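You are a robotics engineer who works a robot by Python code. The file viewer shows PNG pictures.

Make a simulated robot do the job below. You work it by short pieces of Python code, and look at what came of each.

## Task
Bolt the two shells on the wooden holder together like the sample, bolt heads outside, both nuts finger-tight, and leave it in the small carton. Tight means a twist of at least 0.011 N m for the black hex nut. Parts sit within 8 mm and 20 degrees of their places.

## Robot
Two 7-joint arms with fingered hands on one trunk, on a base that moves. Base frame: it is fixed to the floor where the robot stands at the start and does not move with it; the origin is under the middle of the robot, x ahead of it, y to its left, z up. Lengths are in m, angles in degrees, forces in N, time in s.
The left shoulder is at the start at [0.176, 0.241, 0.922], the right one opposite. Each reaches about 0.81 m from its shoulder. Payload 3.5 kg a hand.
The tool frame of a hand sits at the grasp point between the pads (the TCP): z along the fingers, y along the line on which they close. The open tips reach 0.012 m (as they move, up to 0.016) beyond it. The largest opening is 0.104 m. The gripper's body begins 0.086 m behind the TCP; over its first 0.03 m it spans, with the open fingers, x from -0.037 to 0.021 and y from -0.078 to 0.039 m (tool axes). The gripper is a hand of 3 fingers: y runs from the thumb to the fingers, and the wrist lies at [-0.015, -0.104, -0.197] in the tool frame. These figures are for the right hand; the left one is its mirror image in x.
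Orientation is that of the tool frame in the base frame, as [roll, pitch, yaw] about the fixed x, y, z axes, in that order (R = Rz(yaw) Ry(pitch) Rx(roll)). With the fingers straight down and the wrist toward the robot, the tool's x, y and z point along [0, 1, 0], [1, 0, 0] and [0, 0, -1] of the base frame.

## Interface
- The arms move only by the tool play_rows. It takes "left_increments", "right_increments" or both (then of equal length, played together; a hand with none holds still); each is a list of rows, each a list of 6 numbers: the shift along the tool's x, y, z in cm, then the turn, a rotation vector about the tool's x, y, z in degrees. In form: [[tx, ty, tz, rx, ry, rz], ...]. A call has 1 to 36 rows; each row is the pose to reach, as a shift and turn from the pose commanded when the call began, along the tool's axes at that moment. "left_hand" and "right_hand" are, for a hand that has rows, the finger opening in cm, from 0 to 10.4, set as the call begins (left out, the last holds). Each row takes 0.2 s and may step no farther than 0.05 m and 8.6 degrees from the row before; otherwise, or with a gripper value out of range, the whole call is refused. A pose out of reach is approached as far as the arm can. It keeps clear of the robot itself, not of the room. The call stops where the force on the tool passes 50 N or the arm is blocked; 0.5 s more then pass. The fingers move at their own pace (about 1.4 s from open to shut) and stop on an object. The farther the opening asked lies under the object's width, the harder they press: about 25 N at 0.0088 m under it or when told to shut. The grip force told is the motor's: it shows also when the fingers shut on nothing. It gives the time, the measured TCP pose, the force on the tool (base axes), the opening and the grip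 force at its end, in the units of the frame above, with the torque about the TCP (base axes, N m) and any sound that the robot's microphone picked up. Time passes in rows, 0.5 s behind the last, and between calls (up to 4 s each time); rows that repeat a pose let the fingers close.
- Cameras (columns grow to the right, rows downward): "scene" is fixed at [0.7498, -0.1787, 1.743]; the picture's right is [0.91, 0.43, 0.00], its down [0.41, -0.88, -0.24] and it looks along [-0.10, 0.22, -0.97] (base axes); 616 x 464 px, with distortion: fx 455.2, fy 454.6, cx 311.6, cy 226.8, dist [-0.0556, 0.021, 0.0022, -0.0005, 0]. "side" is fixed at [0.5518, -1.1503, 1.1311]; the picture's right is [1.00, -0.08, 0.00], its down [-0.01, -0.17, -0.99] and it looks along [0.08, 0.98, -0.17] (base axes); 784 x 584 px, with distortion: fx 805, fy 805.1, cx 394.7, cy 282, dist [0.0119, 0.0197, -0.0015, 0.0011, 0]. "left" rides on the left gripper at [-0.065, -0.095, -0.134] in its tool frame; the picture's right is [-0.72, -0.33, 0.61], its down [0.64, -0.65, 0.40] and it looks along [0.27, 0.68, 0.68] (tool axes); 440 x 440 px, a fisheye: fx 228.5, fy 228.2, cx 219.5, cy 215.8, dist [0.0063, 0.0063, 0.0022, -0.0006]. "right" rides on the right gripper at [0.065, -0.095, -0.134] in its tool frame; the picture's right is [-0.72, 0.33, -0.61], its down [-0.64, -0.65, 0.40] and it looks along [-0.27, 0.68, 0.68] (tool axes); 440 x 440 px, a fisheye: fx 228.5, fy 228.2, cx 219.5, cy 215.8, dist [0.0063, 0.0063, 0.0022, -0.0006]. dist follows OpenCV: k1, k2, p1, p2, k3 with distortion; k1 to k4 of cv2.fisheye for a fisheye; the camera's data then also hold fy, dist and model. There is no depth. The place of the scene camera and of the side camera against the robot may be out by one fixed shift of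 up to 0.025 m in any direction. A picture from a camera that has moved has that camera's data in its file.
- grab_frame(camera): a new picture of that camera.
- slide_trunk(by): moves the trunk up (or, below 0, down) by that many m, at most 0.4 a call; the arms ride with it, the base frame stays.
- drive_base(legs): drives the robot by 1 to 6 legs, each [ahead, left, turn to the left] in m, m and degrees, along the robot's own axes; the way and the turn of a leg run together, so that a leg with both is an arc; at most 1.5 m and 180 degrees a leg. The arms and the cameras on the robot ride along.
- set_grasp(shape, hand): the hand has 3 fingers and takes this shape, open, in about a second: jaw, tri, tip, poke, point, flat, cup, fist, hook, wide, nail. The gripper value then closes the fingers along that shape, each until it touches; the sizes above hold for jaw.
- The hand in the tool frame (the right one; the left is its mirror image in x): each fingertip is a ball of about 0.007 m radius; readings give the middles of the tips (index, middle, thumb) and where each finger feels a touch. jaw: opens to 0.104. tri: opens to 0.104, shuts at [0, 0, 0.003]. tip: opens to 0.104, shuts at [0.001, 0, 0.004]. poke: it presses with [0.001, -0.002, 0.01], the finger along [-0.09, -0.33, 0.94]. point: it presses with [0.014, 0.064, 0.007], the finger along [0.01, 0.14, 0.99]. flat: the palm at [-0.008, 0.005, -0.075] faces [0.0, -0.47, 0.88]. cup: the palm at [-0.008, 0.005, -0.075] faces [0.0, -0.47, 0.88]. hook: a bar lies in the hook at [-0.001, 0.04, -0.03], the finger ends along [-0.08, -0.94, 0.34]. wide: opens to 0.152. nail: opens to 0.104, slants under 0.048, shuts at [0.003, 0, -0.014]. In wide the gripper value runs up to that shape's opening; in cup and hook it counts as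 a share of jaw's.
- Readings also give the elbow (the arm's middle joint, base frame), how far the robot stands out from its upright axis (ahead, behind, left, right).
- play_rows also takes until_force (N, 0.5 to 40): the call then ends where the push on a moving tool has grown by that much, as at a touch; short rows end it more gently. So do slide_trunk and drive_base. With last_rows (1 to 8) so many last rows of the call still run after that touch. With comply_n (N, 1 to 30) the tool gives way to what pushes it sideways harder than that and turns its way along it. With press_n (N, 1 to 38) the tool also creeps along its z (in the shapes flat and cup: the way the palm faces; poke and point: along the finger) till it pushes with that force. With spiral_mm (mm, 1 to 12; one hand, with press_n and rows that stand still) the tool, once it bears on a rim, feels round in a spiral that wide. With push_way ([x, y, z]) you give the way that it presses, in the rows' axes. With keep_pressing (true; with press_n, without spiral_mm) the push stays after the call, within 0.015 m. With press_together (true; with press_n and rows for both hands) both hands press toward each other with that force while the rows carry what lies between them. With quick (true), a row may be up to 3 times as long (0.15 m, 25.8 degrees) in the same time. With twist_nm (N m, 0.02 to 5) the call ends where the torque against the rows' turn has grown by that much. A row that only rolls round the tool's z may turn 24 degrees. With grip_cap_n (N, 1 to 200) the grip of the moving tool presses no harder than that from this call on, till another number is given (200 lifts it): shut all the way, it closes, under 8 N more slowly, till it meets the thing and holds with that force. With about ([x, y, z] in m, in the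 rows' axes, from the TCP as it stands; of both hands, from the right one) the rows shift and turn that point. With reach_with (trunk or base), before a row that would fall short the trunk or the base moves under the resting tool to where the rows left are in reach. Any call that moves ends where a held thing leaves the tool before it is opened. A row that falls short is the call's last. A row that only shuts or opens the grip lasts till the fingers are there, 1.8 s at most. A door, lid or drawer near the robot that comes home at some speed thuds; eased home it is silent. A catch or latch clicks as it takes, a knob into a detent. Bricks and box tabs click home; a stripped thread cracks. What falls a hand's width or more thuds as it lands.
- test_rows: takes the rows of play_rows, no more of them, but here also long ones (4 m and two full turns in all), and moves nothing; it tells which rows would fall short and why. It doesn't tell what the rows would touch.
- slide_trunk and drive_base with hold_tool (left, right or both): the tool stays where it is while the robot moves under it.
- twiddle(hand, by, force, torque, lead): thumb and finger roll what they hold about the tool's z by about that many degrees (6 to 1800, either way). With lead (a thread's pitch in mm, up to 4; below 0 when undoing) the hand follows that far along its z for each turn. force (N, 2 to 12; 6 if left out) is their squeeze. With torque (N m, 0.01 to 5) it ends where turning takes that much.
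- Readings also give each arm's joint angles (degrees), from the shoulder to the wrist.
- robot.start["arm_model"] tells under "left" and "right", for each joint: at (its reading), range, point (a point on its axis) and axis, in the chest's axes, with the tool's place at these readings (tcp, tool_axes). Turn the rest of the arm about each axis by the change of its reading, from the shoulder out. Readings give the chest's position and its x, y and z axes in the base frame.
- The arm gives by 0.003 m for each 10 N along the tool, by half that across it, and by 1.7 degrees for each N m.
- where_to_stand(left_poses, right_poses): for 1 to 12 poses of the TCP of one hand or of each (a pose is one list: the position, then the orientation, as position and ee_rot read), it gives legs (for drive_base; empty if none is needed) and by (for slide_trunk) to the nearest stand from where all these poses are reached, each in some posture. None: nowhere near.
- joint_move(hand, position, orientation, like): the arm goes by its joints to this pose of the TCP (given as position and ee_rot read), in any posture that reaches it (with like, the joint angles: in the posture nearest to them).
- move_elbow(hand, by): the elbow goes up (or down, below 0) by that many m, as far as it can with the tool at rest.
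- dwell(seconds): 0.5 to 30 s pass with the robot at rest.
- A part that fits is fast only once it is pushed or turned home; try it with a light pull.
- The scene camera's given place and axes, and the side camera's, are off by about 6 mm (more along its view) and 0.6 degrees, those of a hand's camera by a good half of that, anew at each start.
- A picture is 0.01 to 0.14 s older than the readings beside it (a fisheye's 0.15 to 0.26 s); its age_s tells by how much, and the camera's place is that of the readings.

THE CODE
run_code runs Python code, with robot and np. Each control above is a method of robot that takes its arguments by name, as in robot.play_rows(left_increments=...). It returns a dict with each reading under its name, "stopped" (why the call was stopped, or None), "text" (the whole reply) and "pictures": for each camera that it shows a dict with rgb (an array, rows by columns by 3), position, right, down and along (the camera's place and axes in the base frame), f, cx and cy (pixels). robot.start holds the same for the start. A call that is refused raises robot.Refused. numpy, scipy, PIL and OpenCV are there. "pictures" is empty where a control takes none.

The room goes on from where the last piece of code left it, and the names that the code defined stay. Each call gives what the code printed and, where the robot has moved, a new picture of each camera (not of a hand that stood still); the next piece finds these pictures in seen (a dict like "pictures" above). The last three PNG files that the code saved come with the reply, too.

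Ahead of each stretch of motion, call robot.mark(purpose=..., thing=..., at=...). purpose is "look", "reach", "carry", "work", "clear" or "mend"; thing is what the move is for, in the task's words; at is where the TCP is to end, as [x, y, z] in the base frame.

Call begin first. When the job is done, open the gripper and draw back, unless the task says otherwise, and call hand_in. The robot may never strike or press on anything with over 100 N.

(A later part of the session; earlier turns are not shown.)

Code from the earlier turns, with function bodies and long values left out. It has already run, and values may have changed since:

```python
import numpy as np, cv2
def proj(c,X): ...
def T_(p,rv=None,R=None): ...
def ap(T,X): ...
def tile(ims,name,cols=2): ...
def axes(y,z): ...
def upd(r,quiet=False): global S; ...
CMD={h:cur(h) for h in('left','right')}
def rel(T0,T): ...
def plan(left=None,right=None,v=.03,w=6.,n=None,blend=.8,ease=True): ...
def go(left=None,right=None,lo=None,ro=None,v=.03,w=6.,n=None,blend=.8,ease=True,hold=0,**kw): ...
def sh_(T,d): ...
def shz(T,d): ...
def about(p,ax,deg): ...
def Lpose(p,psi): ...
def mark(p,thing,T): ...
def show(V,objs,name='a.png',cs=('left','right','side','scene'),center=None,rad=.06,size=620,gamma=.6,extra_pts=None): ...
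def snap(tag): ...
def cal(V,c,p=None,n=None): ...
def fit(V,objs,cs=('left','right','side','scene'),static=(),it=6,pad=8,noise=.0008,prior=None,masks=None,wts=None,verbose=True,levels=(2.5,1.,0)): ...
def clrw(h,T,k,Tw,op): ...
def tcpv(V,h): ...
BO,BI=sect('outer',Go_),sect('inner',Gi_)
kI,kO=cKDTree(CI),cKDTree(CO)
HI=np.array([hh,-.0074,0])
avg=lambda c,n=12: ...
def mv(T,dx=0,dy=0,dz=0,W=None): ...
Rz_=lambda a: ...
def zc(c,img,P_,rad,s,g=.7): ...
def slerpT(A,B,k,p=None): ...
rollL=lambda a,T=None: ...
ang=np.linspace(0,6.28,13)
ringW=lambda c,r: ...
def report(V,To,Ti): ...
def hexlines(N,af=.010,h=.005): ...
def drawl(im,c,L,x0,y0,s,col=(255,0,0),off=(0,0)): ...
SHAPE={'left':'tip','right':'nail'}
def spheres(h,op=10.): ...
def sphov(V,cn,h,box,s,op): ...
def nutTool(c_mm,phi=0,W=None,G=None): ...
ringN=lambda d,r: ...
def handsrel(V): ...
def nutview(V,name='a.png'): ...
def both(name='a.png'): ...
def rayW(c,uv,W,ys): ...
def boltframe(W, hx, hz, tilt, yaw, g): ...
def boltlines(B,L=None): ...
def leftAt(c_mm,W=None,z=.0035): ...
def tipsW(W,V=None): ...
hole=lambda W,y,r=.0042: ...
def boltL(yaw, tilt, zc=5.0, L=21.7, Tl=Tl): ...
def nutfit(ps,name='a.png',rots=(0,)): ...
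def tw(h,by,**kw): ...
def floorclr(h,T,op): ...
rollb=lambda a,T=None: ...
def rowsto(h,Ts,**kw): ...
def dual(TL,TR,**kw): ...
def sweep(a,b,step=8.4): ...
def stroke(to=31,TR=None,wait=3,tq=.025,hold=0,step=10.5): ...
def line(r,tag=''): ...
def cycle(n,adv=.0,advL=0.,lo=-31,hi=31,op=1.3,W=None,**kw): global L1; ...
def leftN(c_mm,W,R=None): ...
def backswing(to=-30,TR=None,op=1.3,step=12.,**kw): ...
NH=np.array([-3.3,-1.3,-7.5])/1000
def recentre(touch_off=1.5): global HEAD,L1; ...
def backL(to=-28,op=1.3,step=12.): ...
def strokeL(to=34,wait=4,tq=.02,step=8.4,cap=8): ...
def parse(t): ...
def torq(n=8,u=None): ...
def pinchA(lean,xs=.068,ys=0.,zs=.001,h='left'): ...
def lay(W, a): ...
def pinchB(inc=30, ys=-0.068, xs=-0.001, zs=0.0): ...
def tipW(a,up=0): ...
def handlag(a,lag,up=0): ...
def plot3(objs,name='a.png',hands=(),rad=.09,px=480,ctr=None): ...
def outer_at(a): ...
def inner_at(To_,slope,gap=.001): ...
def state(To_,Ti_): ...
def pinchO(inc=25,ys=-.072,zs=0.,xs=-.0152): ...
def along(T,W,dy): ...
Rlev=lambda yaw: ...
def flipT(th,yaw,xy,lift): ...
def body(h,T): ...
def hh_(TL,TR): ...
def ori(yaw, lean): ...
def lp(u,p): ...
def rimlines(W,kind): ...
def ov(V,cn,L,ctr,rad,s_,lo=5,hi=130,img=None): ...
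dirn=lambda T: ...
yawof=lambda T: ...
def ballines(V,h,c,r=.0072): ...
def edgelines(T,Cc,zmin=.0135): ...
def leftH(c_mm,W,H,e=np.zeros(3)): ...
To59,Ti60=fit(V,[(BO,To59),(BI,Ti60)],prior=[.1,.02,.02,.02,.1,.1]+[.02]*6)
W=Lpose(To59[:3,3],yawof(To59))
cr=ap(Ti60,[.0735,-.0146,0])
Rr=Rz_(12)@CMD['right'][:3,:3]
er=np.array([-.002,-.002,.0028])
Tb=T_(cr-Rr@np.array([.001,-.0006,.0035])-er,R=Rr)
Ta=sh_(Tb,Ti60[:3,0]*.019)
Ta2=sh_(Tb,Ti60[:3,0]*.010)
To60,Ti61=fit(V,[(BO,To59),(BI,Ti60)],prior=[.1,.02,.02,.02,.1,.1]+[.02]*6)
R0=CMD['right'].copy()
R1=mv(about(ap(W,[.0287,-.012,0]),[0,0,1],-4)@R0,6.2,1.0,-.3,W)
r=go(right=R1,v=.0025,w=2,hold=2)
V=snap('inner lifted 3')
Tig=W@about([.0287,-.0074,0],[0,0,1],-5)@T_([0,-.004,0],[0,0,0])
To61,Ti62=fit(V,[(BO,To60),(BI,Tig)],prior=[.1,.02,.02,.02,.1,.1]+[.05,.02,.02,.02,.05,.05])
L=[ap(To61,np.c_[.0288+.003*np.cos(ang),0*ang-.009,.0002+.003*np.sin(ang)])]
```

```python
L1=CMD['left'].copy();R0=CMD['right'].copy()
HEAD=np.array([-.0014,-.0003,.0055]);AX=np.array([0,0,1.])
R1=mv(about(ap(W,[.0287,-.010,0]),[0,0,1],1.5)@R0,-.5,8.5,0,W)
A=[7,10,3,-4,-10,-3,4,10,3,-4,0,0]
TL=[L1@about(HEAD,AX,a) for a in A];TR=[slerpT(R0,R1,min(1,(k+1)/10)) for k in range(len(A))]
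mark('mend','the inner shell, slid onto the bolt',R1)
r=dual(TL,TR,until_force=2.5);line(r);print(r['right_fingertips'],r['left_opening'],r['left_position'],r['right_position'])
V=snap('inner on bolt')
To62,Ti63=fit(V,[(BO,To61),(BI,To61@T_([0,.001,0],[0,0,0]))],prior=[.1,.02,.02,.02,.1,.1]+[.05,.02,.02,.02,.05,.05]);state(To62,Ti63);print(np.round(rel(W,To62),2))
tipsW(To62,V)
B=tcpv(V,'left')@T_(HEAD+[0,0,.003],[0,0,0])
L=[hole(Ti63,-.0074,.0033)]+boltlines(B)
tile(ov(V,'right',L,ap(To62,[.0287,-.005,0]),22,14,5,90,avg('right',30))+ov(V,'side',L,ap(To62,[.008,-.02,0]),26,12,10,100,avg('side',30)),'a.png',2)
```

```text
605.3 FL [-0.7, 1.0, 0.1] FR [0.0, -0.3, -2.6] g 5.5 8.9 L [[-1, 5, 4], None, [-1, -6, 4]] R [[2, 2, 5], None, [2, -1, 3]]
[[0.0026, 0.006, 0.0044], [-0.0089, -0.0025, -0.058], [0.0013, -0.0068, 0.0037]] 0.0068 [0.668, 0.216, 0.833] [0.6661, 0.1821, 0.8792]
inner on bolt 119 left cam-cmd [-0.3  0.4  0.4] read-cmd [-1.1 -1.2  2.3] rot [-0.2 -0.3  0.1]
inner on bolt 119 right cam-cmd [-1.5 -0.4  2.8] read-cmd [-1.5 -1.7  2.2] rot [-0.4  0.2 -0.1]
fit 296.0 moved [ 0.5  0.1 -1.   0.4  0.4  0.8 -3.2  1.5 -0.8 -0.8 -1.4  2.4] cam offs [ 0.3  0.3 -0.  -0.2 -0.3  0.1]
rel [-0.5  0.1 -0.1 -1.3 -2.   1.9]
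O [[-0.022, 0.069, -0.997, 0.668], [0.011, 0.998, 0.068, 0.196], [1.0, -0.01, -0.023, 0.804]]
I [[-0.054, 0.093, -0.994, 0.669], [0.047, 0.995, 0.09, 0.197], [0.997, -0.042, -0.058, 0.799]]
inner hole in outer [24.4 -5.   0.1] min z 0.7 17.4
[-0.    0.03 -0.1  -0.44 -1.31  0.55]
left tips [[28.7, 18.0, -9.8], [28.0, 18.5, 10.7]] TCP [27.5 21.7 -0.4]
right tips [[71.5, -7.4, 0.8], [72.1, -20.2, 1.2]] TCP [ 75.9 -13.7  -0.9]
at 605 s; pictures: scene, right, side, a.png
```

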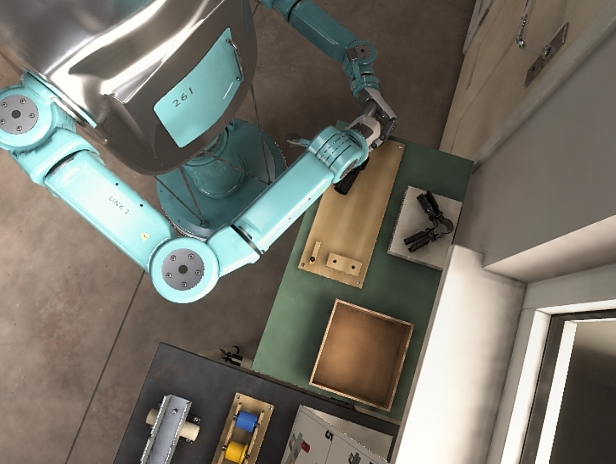

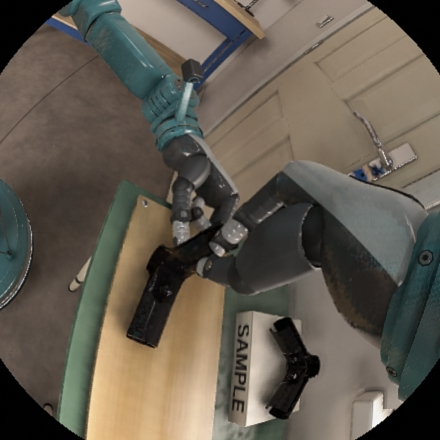

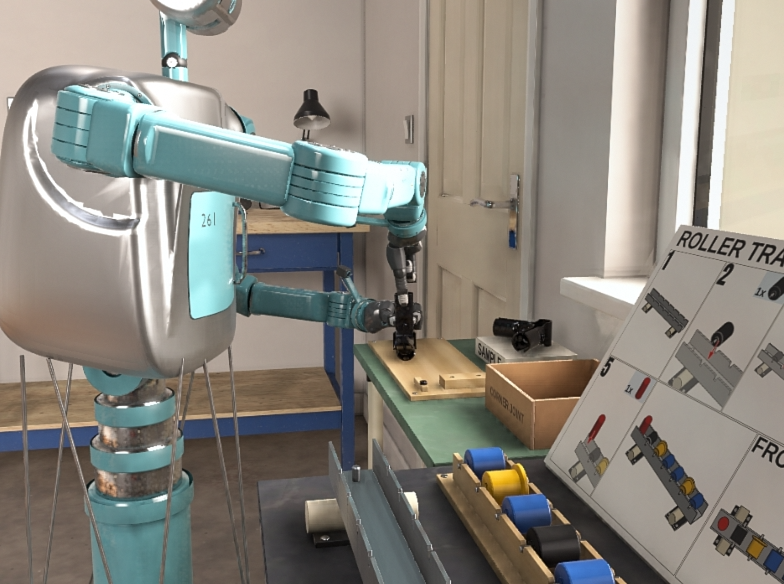

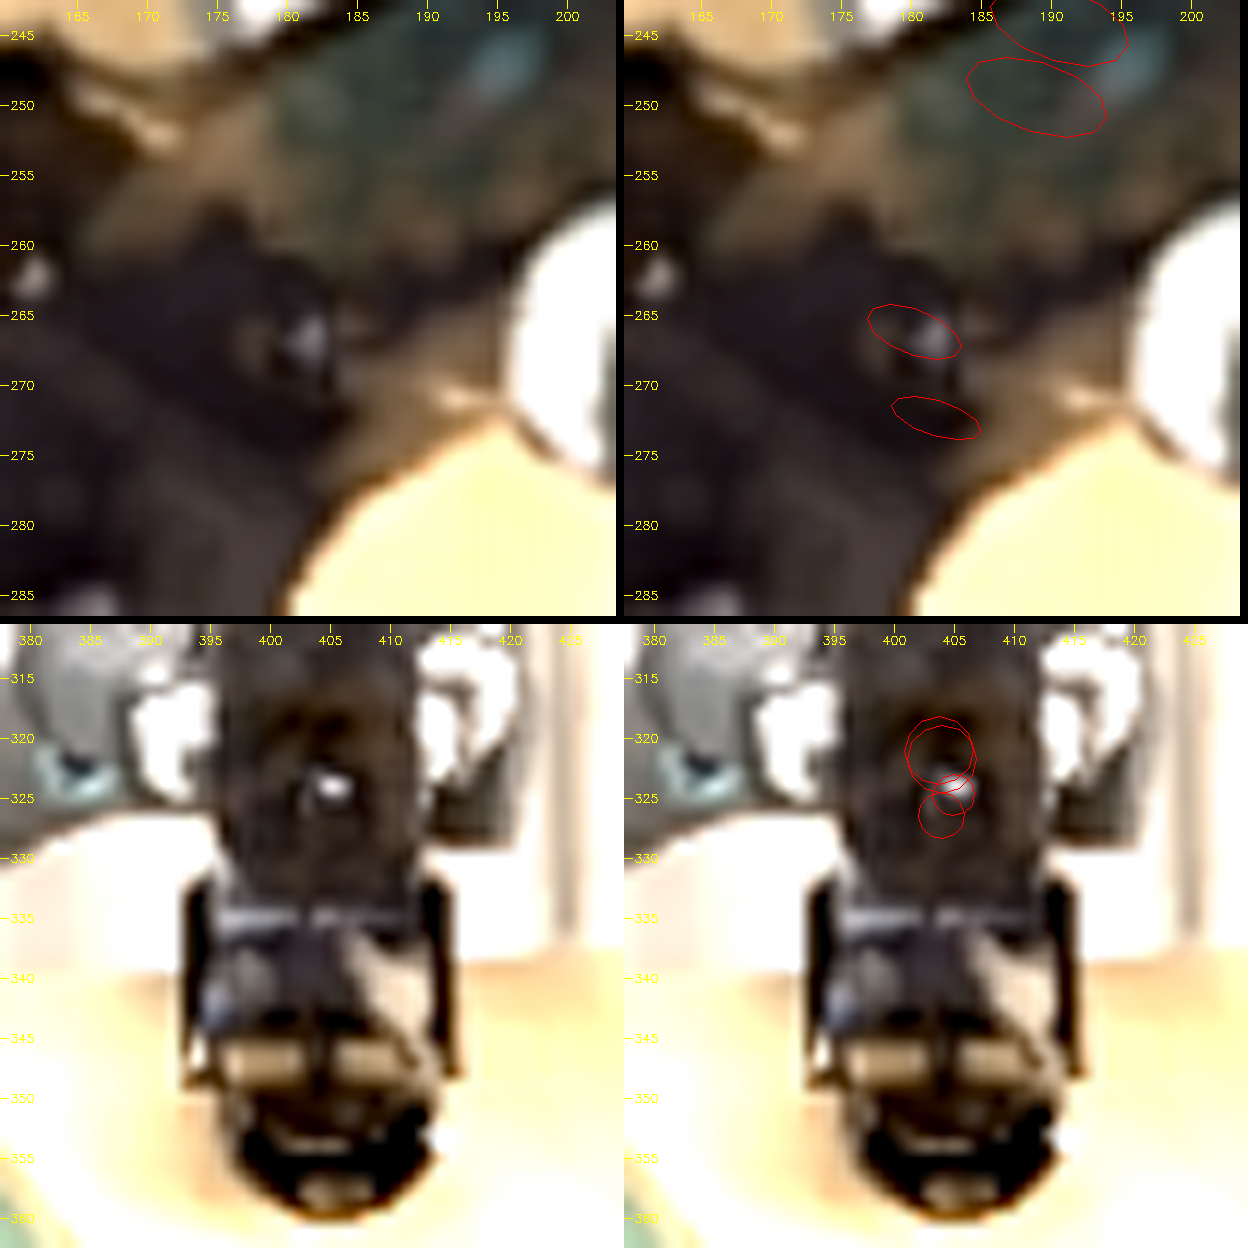

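```python
print(NH)
W=Lpose(To62[:3,3],yawof(To62))
L0=CMD['left'].copy();hw=ap(L0,HEAD)
Lb=shz(L0,[0,0,-.003])
mark('work','the second bolt, taken by the nails and pushed home',T_(hw-L0[:3,:3]@NH,R=L0[:3,:3]))
r=rowsto('left',[L0,Lb],left_hand=1.3);line(r)
r=upd(robot.set_grasp(shape='nail',hand='left'),True);SHAPE['left']='nail';print(r['t'],r['stopped'])
Lg=T_(hw-L0[:3,:3]@NH,R=L0[:3,:3]);Lp=shz(Lg,[0,0,-.003])
r=rowsto('left',[Lb]*3+[slerpT(Lb,Lp,u) for u in(.15,.4,.7,.9,1.)],left_hand=1.8);line(r);print(r['left_fingertips'])
V=snap('nail before head')
To63,Ti64=fit(V,[(BO,To62),(BI,Ti63)],prior=[.1,.02,.02,.02,.1,.1]+[.05,.02,.02,.02,.05,.05]);state(To63,Ti64);print(np.round(rel(W,To63),2))
tipsW(To63,V)
B=To63@T_([.0284,.0135,0],R=axes([0,0,-1],[0,-1,0]))
Bn=tcpv(V,'left')@T_(NH+[0,0,.003],[0,0,0])
tile(ov(V,'left',boltlines(B),ap(To63,[.0287,.018,0]),22,14,5,160)+ov(V,'right',boltlines(B)+ballines(V,'left',cal(V,'right')),ap(To63,[.0287,.012,0]),28,11,5,220),'a.png',2)
print('NH in outer',(ap(np.linalg.inv(To63)@tcpv(V,'left'),NH)*1000).round(1))
```

```text
[-0.0033 -0.0013 -0.0075]
t 607.0
  + right_touch : [[0.0023, 0.0006, 0.0042], None, [0.0025, -0.0012, 0.0032]]
  + left joints allow a turn about the tool's z of : [150.0, -20.0]
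 607.0 FL [0.4, 0.1, -0.1] FR [-0.2, 1.2, -0.6] g 0.1 9.1 L None R [[2, 1, 4], None, [2, -1, 3]]
607.9 None
t 611.4
  + right_touch : [[0.002, 0.0011, 0.0034], None, [0.0019, -0.0014, 0.0027]]
  + left joints allow a turn about the tool's z of : [150.0, -20.0]
 611.4 FL [0.4, -0.6, 0.3] FR [-0.6, -0.3, -0.5] g 0.0 9.4 L None R [[2, 1, 3], None, [2, -1, 3]]
[[-0.0036, 0.0168, -0.0141], [0.0093, -0.0038, -0.0462], [-0.0019, -0.0172, -0.0151]]
nail before head 120 left cam-cmd [-0.7 -0.2  1.4] read-cmd [-1.1  0.7  1.4] rot [-0.1 -0.4  0.1]
nail before head 120 right cam-cmd [-1.5 -0.5  2.9] read-cmd [-1.5 -1.8  2.4] rot [-0.4  0.2 -0.1]
fit 352.2 moved [ 0.9 -0.6  1.8 -0.4  0.1  0.3 -2.2 -0.3  1.1 -2.  -1.3  2.1] cam offs [ 0.8  1.3 -0.2  0.2 -0.9  0.3]
rel [-0.8  0.1 -0.3 -3.1 -3.6  3.8]
O [[-0.02, 0.078, -0.997, 0.666], [0.018, 0.997, 0.077, 0.195], [1.0, -0.016, -0.022, 0.805]]
I [[-0.075, 0.135, -0.988, 0.67], [0.091, 0.988, 0.128, 0.196], [0.993, -0.08, -0.086, 0.796]]
inner hole in outer [20.6 -4.6 -1.2] min z 1.5 15.6
[ 0.08 -0.07  0.17 -0.5  -1.24  0.94]
left tips [[28.9, 27.7, -19.5], [27.9, 27.0, 14.5]] TCP [25.5 12.8 -3.4]
right tips [[70.9, -7.8, -1.3], [71.4, -20.7, -1.0]] TCP [ 75.3 -14.2  -3. ]
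NH in outer [28.9 20.2 -1.8]
at 611 s; pictures: scene, left, side, a.png
```

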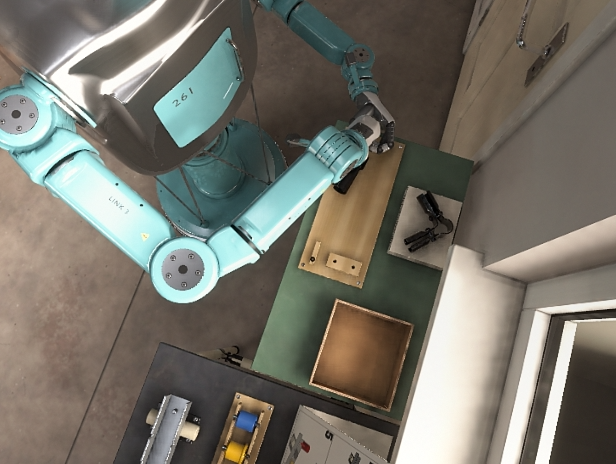

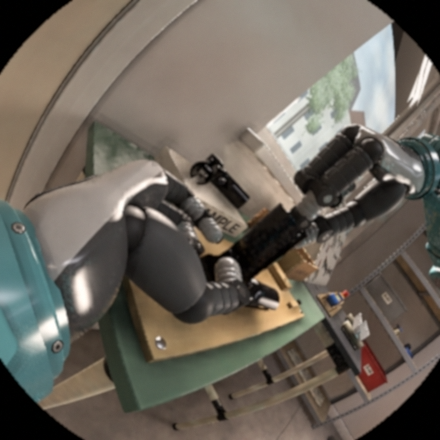

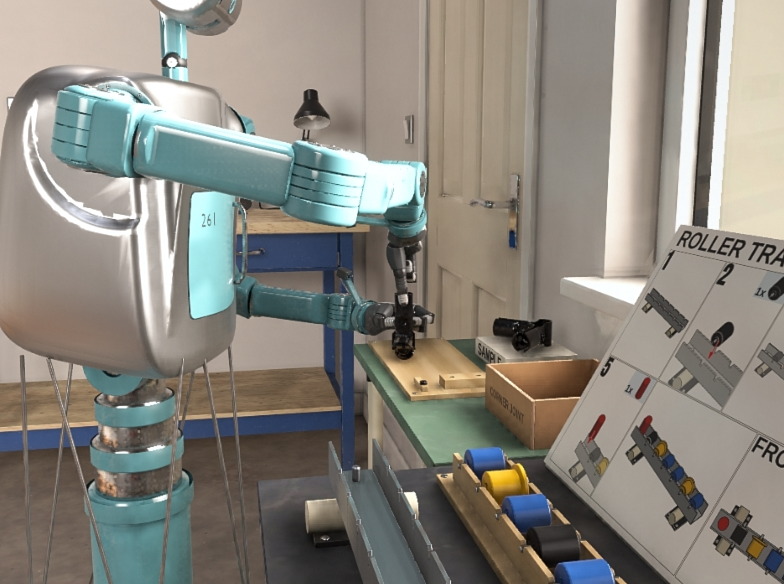

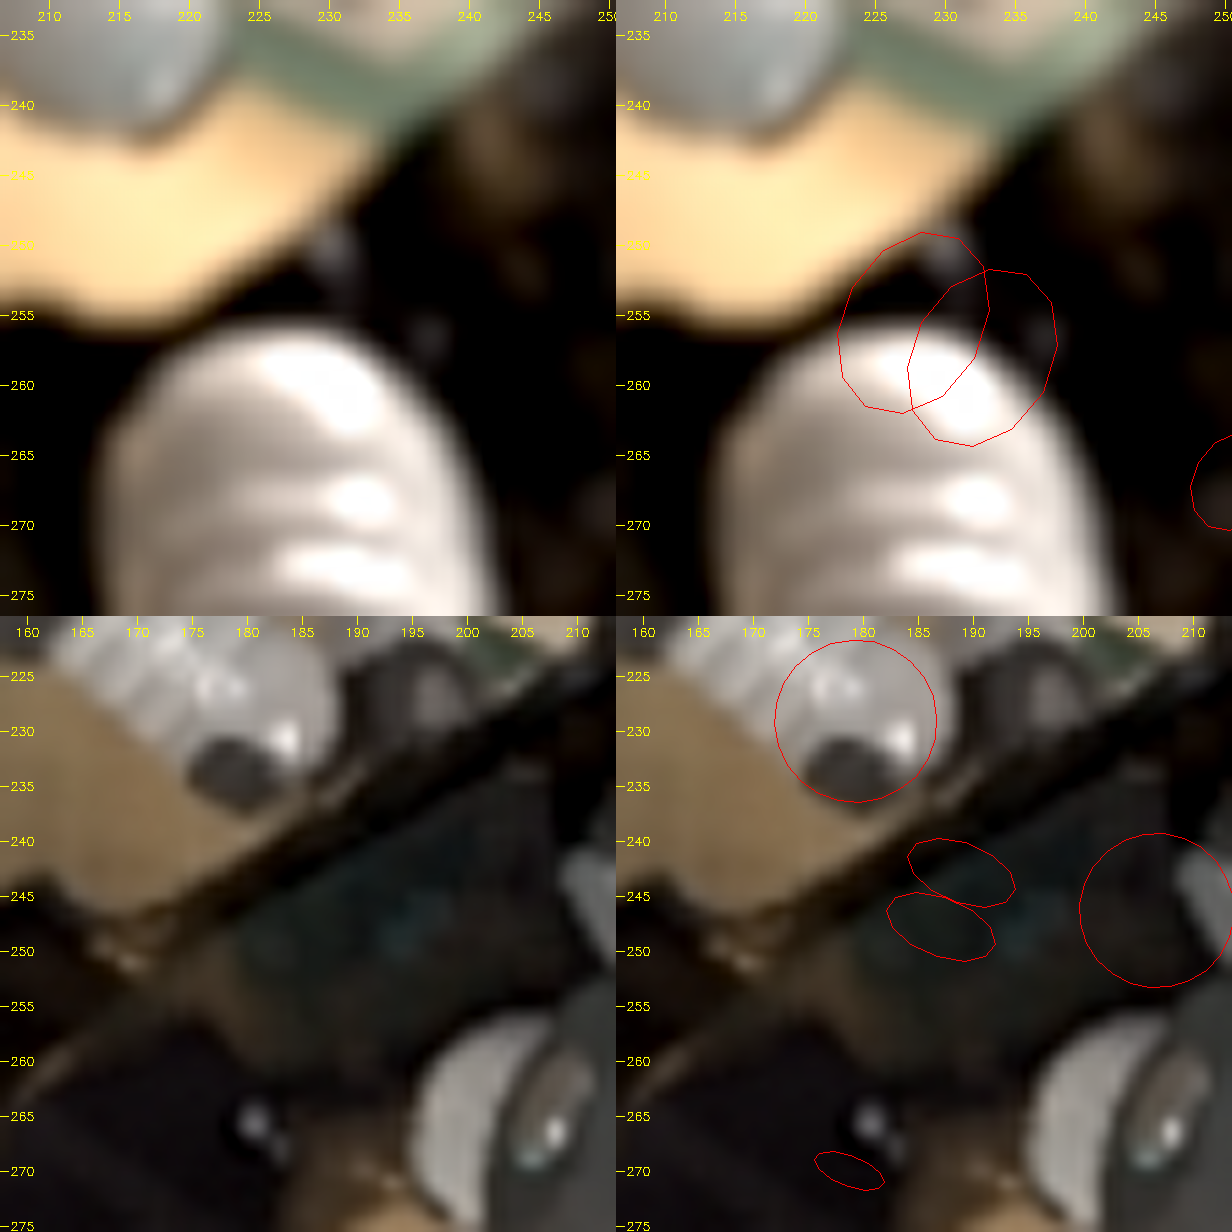

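```python
Lg2=mv(CMD['left'],-.8,-4.0,.5,W)
r=rowsto('left',[slerpT(CMD['left'],Lg2,.6),Lg2]);line(r)
r=rowsto('left',[Lg2],left_hand=0,grip_cap_n=8);line(r);print(r['left_opening'],r['left_fingertips'],r.get('left_touch'))
tl=r.get('left_touch')
if tl and tl[0] and tl[2] and r['left_opening']>.004:
    t=np.array([tl[0],tl[2]]).mean(0);HEAD=np.array([t[0],t[1],-.0075]);AX=np.array([0,0,1.]);L1=CMD['left'].copy()
    A=[7,10,3,-4,-10,-3,4,10,3,0];adv=np.r_[np.linspace(.5,5.2,9),5.2]
    TL=[shz(L1,AX*d/1000)@about(HEAD,AX,a) for a,d in zip(A,adv)]
    r=rowsto('left',TL+[TL[-1]],until_force=2.5);line(r);print(r['left_opening'],r['left_fingertips'],r['left_position'])
V=snap('bolt 2 home')
To64,Ti65=fit(V,[(BO,To62),(BI,Ti63)],prior=[.2,.02,.02,.02,.1,.1]+[.2,.02,.02,.02,.05,.05]);state(To64,Ti65);print(np.round(rel(W,To64),2))
tipsW(To64,V)
B=tcpv(V,'left')@T_(HEAD+[0,0,.003],[0,0,0])
L=[hole(Ti65,-.0074,.0033)]+boltlines(B)
tile(ov(V,'right',L,ap(To64,[.0287,-.005,0]),22,14,5,90,avg('right',30))+ov(V,'side',L,ap(To64,[.008,-.02,0]),26,12,10,100,avg('side',30)),'a.png',2)
```

```text
t 612.1
  + right_touch : [[0.0016, 0.0005, 0.0035], None, [0.002, -0.0004, 0.0038]]
  + left joints allow a turn about the tool's z of : [150.0, -20.0]
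 612.1 FL [-0.8, 0.3, -0.1] FR [-0.1, 0.2, -1.1] g 0.1 9.1 L None R [[2, 0, 4], None, [2, 0, 4]]
t 613.7
  + left_mean force : [0.12, -0.01, 0.19]
  + left_touch : [[-0.0032, 0.0025, -0.0113], None, [-0.0036, -0.0071, -0.0119]]
  + right_mean force : [-0.01, -0.18, -1.53]
  + right_touch : [[0.0019, 0.0011, 0.0037], None, [0.0017, -0.0012, 0.004]]
  + left joints allow a turn about the tool's z of : [150.0, -20.0]
 613.7 FL [0.12, -0.01, 0.19] FR [-0.01, -0.18, -1.53] g 7.8 8.8 L [[-3, 2, -11], None, [-4, -7, -12]] R [[2, 1, 4], None, [2, -1, 4]]
0.0057 [[-0.0048, 0.0076, -0.0145], [0.0088, -0.0039, -0.0536], [-0.003, -0.012, -0.0163]] [[-0.0032, 0.0025, -0.0113], None, [-0.0036, -0.0071, -0.0119]]
t 616.2
  + left_touch : [[-0.0029, 0.003, -0.0078], None, [-0.0036, -0.0061, -0.0087]]
  + right_touch : [[0.002, 0.0011, 0.0027], None, [0.0024, -0.0015, 0.0037]]
  + left joints allow a turn about the tool's z of : [150.0, -20.0]
 616.2 FL [0.9, 1.0, 0.3] FR [0.1, -1.7, -1.6] g 7.8 9.0 L [[-3, 3, -8], None, [-4, -6, -9]] R [[2, 1, 3], None, [2, -2, 4]]
0.004 [[-0.0036, 0.0067, -0.0143], [0.0089, -0.0016, -0.0591], [-0.0016, -0.0125, -0.0154]] [0.6674, 0.1974, 0.8284]
bolt 2 home 121 left cam-cmd [0.2 0.7 0.4] read-cmd [-1.5 -0.6  0.4] rot [-0.1 -0.2 -0.2]
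bolt 2 home 121 right cam-cmd [-1.4 -0.6  2.7] read-cmd [-1.5 -1.8  2.3] rot [-0.4  0.2 -0.1]
fit 347.2 moved [ 0.1 -3.2  2.1 -1.3  0.7  2.6 -0.9 -3.4  3.  -4.5 -4.4  4.6] cam offs [ 0.   0.1 -0.1  0.2 -0.3  0.1]
rel [-0.7 -0.  -0.4 -5.2 -7.8  4.1]
O [[-0.003, 0.096, -0.995, 0.666], [0.062, 0.993, 0.096, 0.192], [0.998, -0.061, -0.009, 0.803]]
I [[-0.128, 0.19, -0.973, 0.67], [0.15, 0.974, 0.171, 0.191], [0.98, -0.124, -0.153, 0.797]]
inner hole in outer [22.3 -5.3  0.4] min z 0.5 16.3
[-0.05 -0.39  0.19 -1.57 -0.47  3.52]
left tips [[29.8, 19.9, -8.8], [28.0, 19.8, 10.4]] TCP [25.4  5.4 -3.1]
right tips [[71.8, -7.4, -0.7], [71.7, -20.2, -0.6]] TCP [ 75.8 -13.9  -2.5]
at 616 s; pictures: scene, left, side, a.png
```

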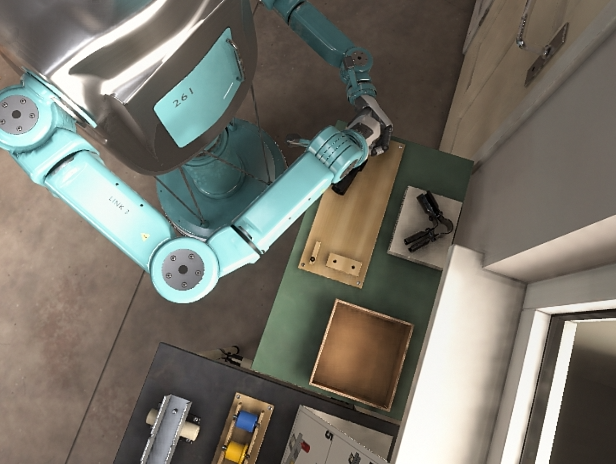

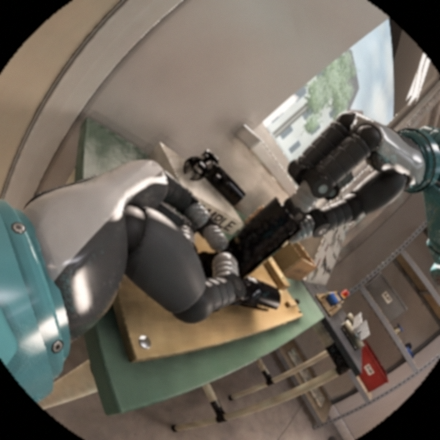

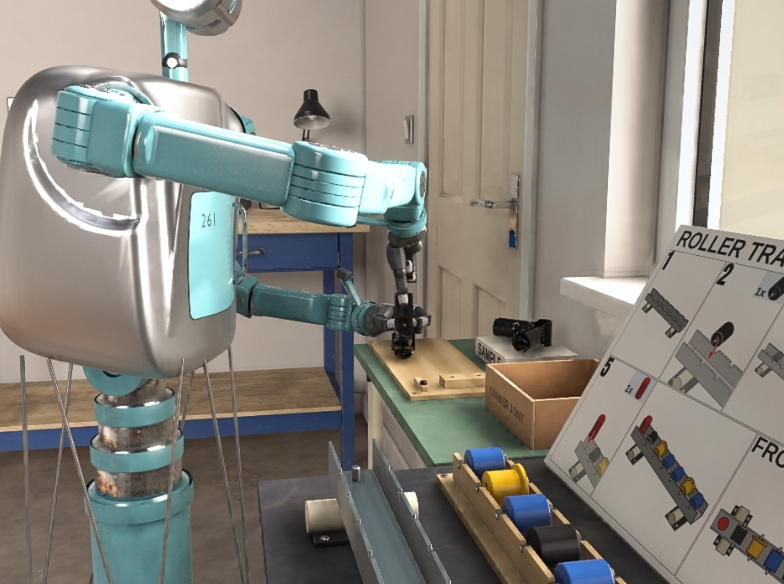

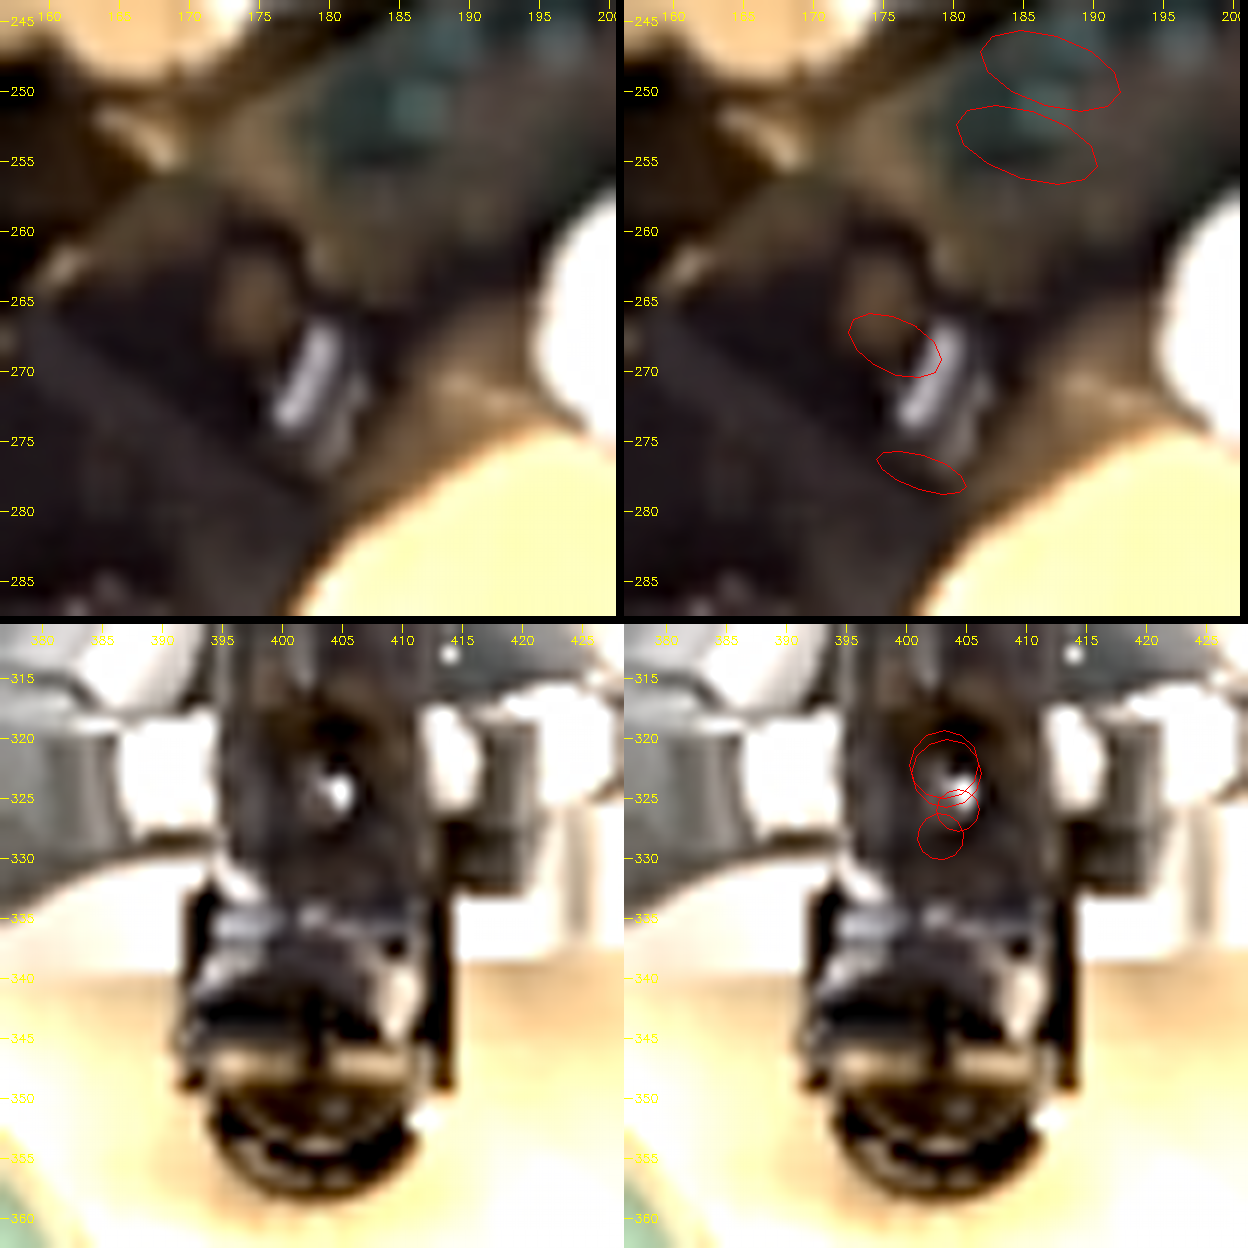

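```python
W=Lpose(To64[:3,3],yawof(To64));print(yawof(W))
R0=CMD['right'].copy()
R1=mv(about(ap(W,[.0287,-.010,0]),[0,0,1],1.5)@R0,-1.6,-10,0,W)
mark('carry','the inner shell, rested on the outer',R1)
r=go(right=R1,v=.003,w=2,hold=2);line(r);print(r['right_fingertips'],r['left_opening'])
V=snap('inner rested')
Tig=W@about([.0287,-.0074,0],[0,0,1],-3)@T_([-.001,0,0],[0,0,0])
To65,Ti66=fit(V,[(BO,W),(BI,Tig)],prior=[.2,.02,.02,.02,.1,.1]+[.3,.02,.02,.02,.1,.05]);state(To65,Ti66);print(np.round(rel(W,To65),2))
tipsW(To65,V)
B=tcpv(V,'left')@T_(HEAD+[0,0,.003],[0,0,0])
L=[hole(Ti66,-.0074,.0033)]+boltlines(B)
tile(ov(V,'right',L,ap(To65,[.01,-.03,0]),52,6,5,130,avg('right',20))+ov(V,'side',L,ap(To65,[.008,-.02,0]),26,12,10,100,avg('side',30)),'a.png',2)
```

```text
-5.528574638708091
t 617.6
  + left_mean force : [-0.21, 0.35, 0.66]
  + left_touch : [[-0.0034, 0.0022, -0.0083], None, [-0.0036, -0.0075, -0.0088]]
  + right_mean force : [-0.01, 0.15, -0.59]
  + right_touch : [[0.0022, 0.0012, 0.0035], None, [0.0027, -0.0008, 0.0016]]
  + right joints allow a turn about the tool's z of : [140.0, -80.0]
right pos [0.6639, 0.1721, 0.8775] rot [179.6, 2.8, 169.5] F [0.3, -0.2, -1.1] M [0.01, 0.0, 0.02] open 0.0007 grip 9.2 
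   tips [[0.0026, 0.006, 0.0044], [-0.0089, -0.0025, -0.058], [0.0013, -0.0068, 0.0037]] q [87.4, 11.6, -88.9, 94.3, 81.3, -52.2, -11.0] err(tool mm,deg) [ 2.2 -2.2 -2.2 -0.4  0.2  0.2]
 617.6 FL [-0.21, 0.35, 0.66] FR [-0.01, 0.15, -0.59] g 7.9 9.2 L [[-3, 2, -8], None, [-4, -8, -9]] R [[2, 1, 4], None, [3, -1, 2]]
[[0.0026, 0.006, 0.0044], [-0.0089, -0.0025, -0.058], [0.0013, -0.0068, 0.0037]] 0.0039
inner rested 122 left cam-cmd [0.2 0.4 0.7] read-cmd [-1.5 -0.8  0.7] rot [-0.1 -0.2 -0.1]
inner rested 122 right cam-cmd [-2.6 -1.6  3.4] read-cmd [-2.7 -1.8  2.1] rot [-0.4  0.1  0.2]
fit 627.6 moved [ 0.9 -2.   1.4 -0.6 -4.  -1.4 -0.9  0.2 -1.4 -2.5 -1.3 -1. ] cam offs [ 0.4  0.3  0.2  1.5 -0.1  0.5]
rel [-0.3  0.4 -0.3 -2.3  3.2 -2.4]
O [[-0.083, 0.107, -0.991, 0.665], [-0.02, 0.994, 0.109, 0.191], [0.996, 0.029, -0.08, 0.805]]
I [[-0.033, 0.145, -0.989, 0.669], [-0.069, 0.987, 0.147, 0.194], [0.997, 0.073, -0.023, 0.802]]
inner hole in outer [25.7 -4.8 -4.6] min z -0.4 13.5
[ 0.13 -0.16  0.03 -0.7  -4.6  -1.62]
left tips [[26.3, 24.2, -11.1], [25.9, 23.7, 8.2]] TCP [23.7  9.3 -5.4]
right tips [[70.3, -10.0, -6.1], [71.3, -22.9, -6.5]] TCP [ 74.8 -16.1  -8.4]
at 618 s; pictures: scene, right, side, a.png
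```

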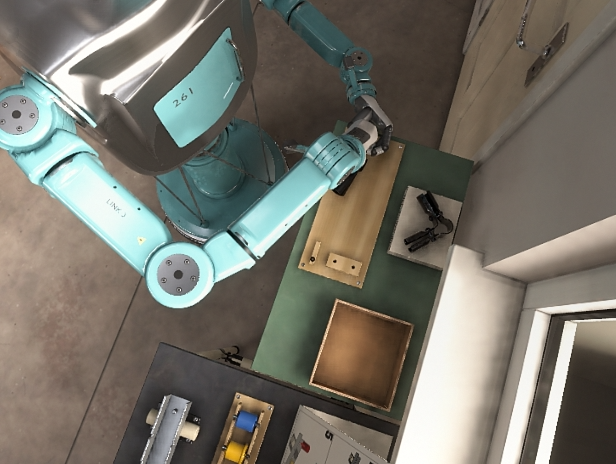

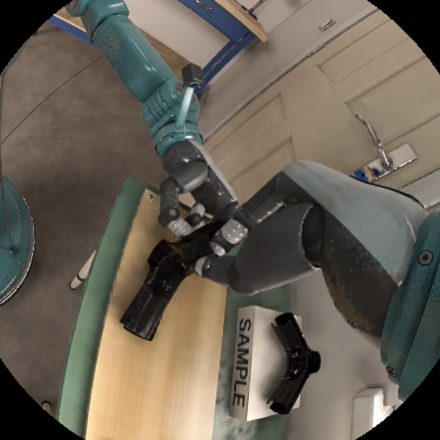

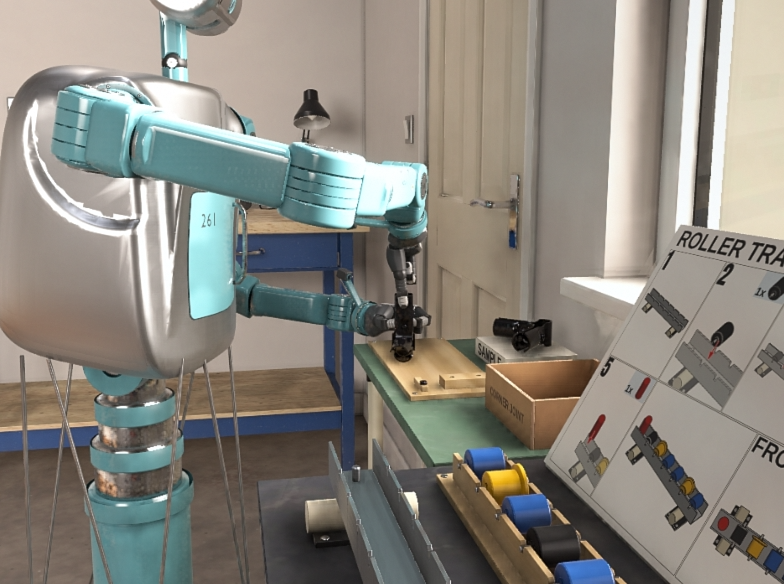

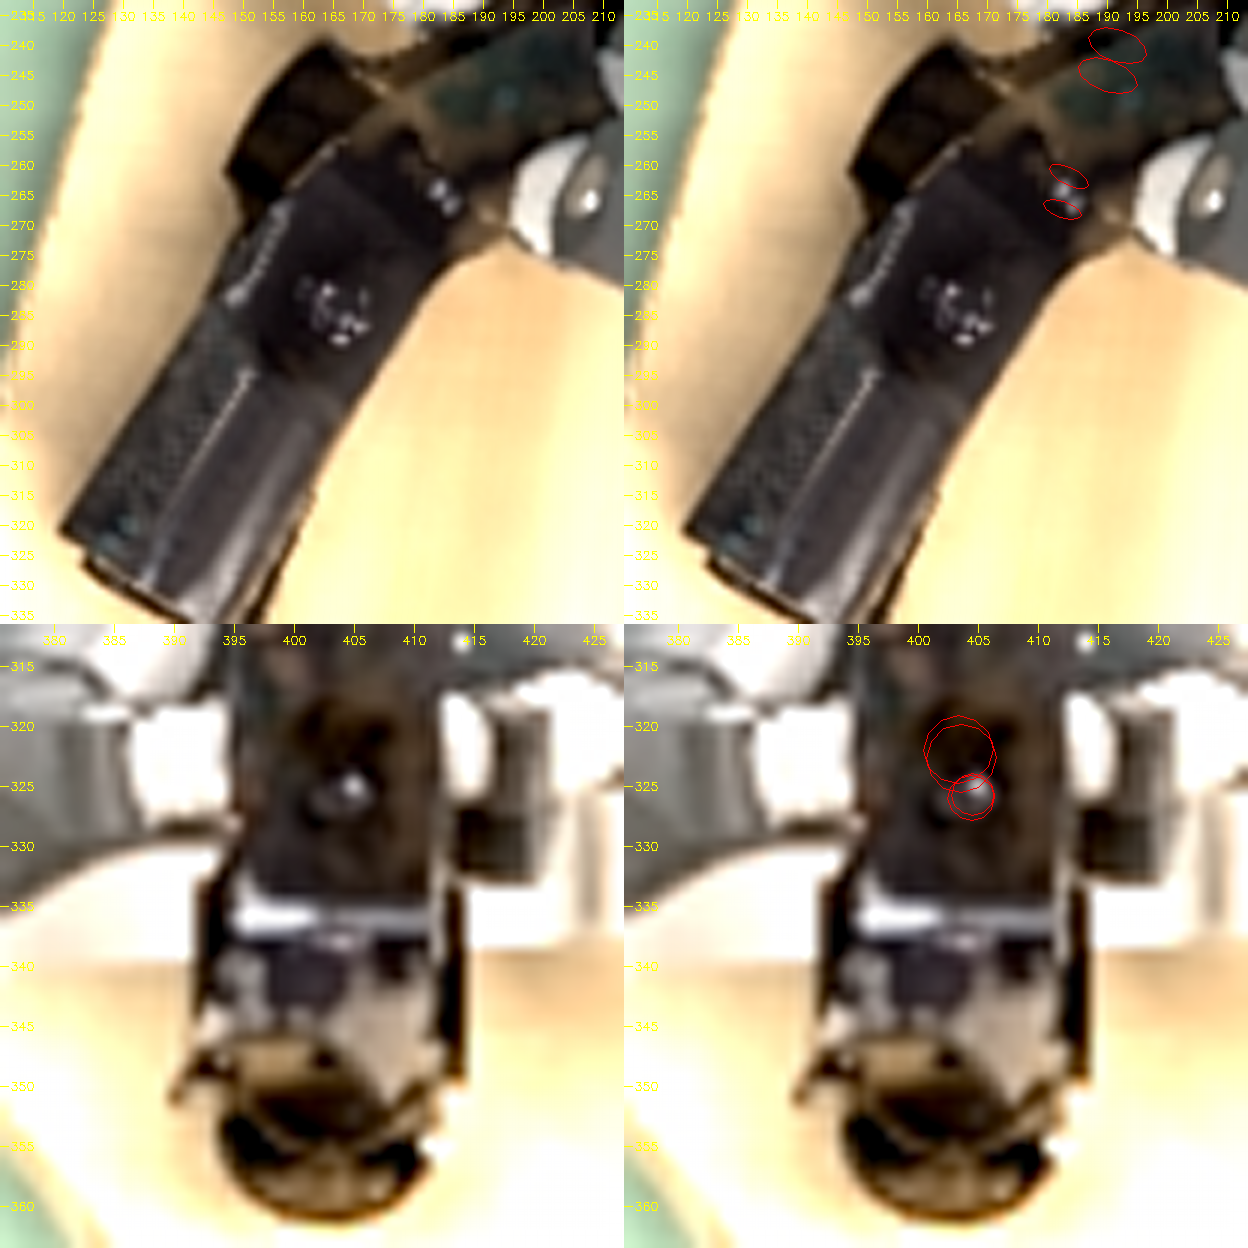

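```python
R0=CMD['right'].copy();L1=CMD['left'].copy()
R1=mv(about(ap(W,[.0287,-.012,0]),[0,0,1],5)@R0,-.3,.5,0,W)
A=[7,10,3,-4,-10,-3,4,0,0];adv=np.r_[np.linspace(.5,3.8,7),3.8,3.8]
TL=[shz(L1,AX*d/1000)@about(HEAD,AX,a) for a,d in zip(A,adv)];TR=[slerpT(R0,R1,min(1,(k+1)/4)) for k in range(len(A))]
mark('work','the second bolt, pushed home',TL[-1])
r=dual(TL,TR,until_force=2.5);line(r);print(r['right_fingertips'],r['left_opening'],r['left_position'],r['right_position'])
V=snap('bolt 2 home b')
W=Lpose([.666,.191,.8035],-5.5)
Tig=W@about([.0287,-.0074,0],[0,0,1],-2)@T_([-.001,0,0],[0,0,0])
To66,Ti67=fit(V,[(BO,W),(BI,Tig)],prior=[.3,.02,.02,.02,.3,.1]+[.3,.02,.02,.02,.1,.05]);state(To66,Ti67);print(np.round(rel(W,To66),2))
tipsW(To66,V)
B=tcpv(V,'left')@T_(HEAD+[0,0,.003],[0,0,0])
L=[hole(Ti67,-.0074,.0033)]+boltlines(B)
tile(ov(V,'right',L,ap(To66,[.01,-.03,0]),52,6,5,130,avg('right',20))+ov(V,'side',L,ap(To66,[.008,-.02,0]),26,12,10,100,avg('side',30)),'a.png',2)
```

```text
619.6 FL [-0.8, 0.2, 0.5] FR [0.0, -0.3, -0.6] g 8.3 9.4 L [[-3, 2, -8], None, [-2, -7, -8]] R [[2, 1, 4], None, [2, -1, 3]]
[[0.0026, 0.006, 0.0044], [-0.0089, -0.0025, -0.058], [0.0025, -0.0056, 0.0032]] 0.0039 [0.6673, 0.194, 0.8295] [0.667, 0.1734, 0.8775]
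bolt 2 home b 123 left cam-cmd [ 0.1  0.8 -0.6] read-cmd [-1.5 -0.2  1.5] rot [-0.1  0.   0.1]
bolt 2 home b 123 right cam-cmd [-1.6 -0.6  3.6] read-cmd [-0.2 -1.2  2.4] rot [-0.3 -0.1 -0. ]
fit 784.6 moved [-0.2 -2.2  1.   0.7 -0.1 -0.1 -0.4  2.  -0.3 -0.4  0.5 -0.4] cam offs [ 0.7  0.1  0.6  0.4 -0.3  0.1]
rel [-0.1  0.5 -0.1 -1.2  0.7 -2.4]
O [[-0.003, 0.082, -0.997, 0.665], [-0.001, 0.997, 0.082, 0.189], [1.0, 0.001, -0.003, 0.803]]
I [[0.005, 0.103, -0.995, 0.667], [-0.044, 0.994, 0.103, 0.194], [0.999, 0.044, 0.009, 0.803]]
inner hole in outer [27.7 -3.3 -1.6] min z 0.5 16.4
[-0.02 -0.22  0.11  0.77 -0.16 -0.08]
left tips [[28.2, 21.2, -10.2], [26.2, 21.3, 9.0]] TCP [24.6  6.6 -4.3]
right tips [[71.0, -8.9, -0.4], [72.1, -20.5, -0.4]] TCP [ 75.5 -14.9  -2.8]
at 620 s; pictures: scene, right, left, side, a.png
```

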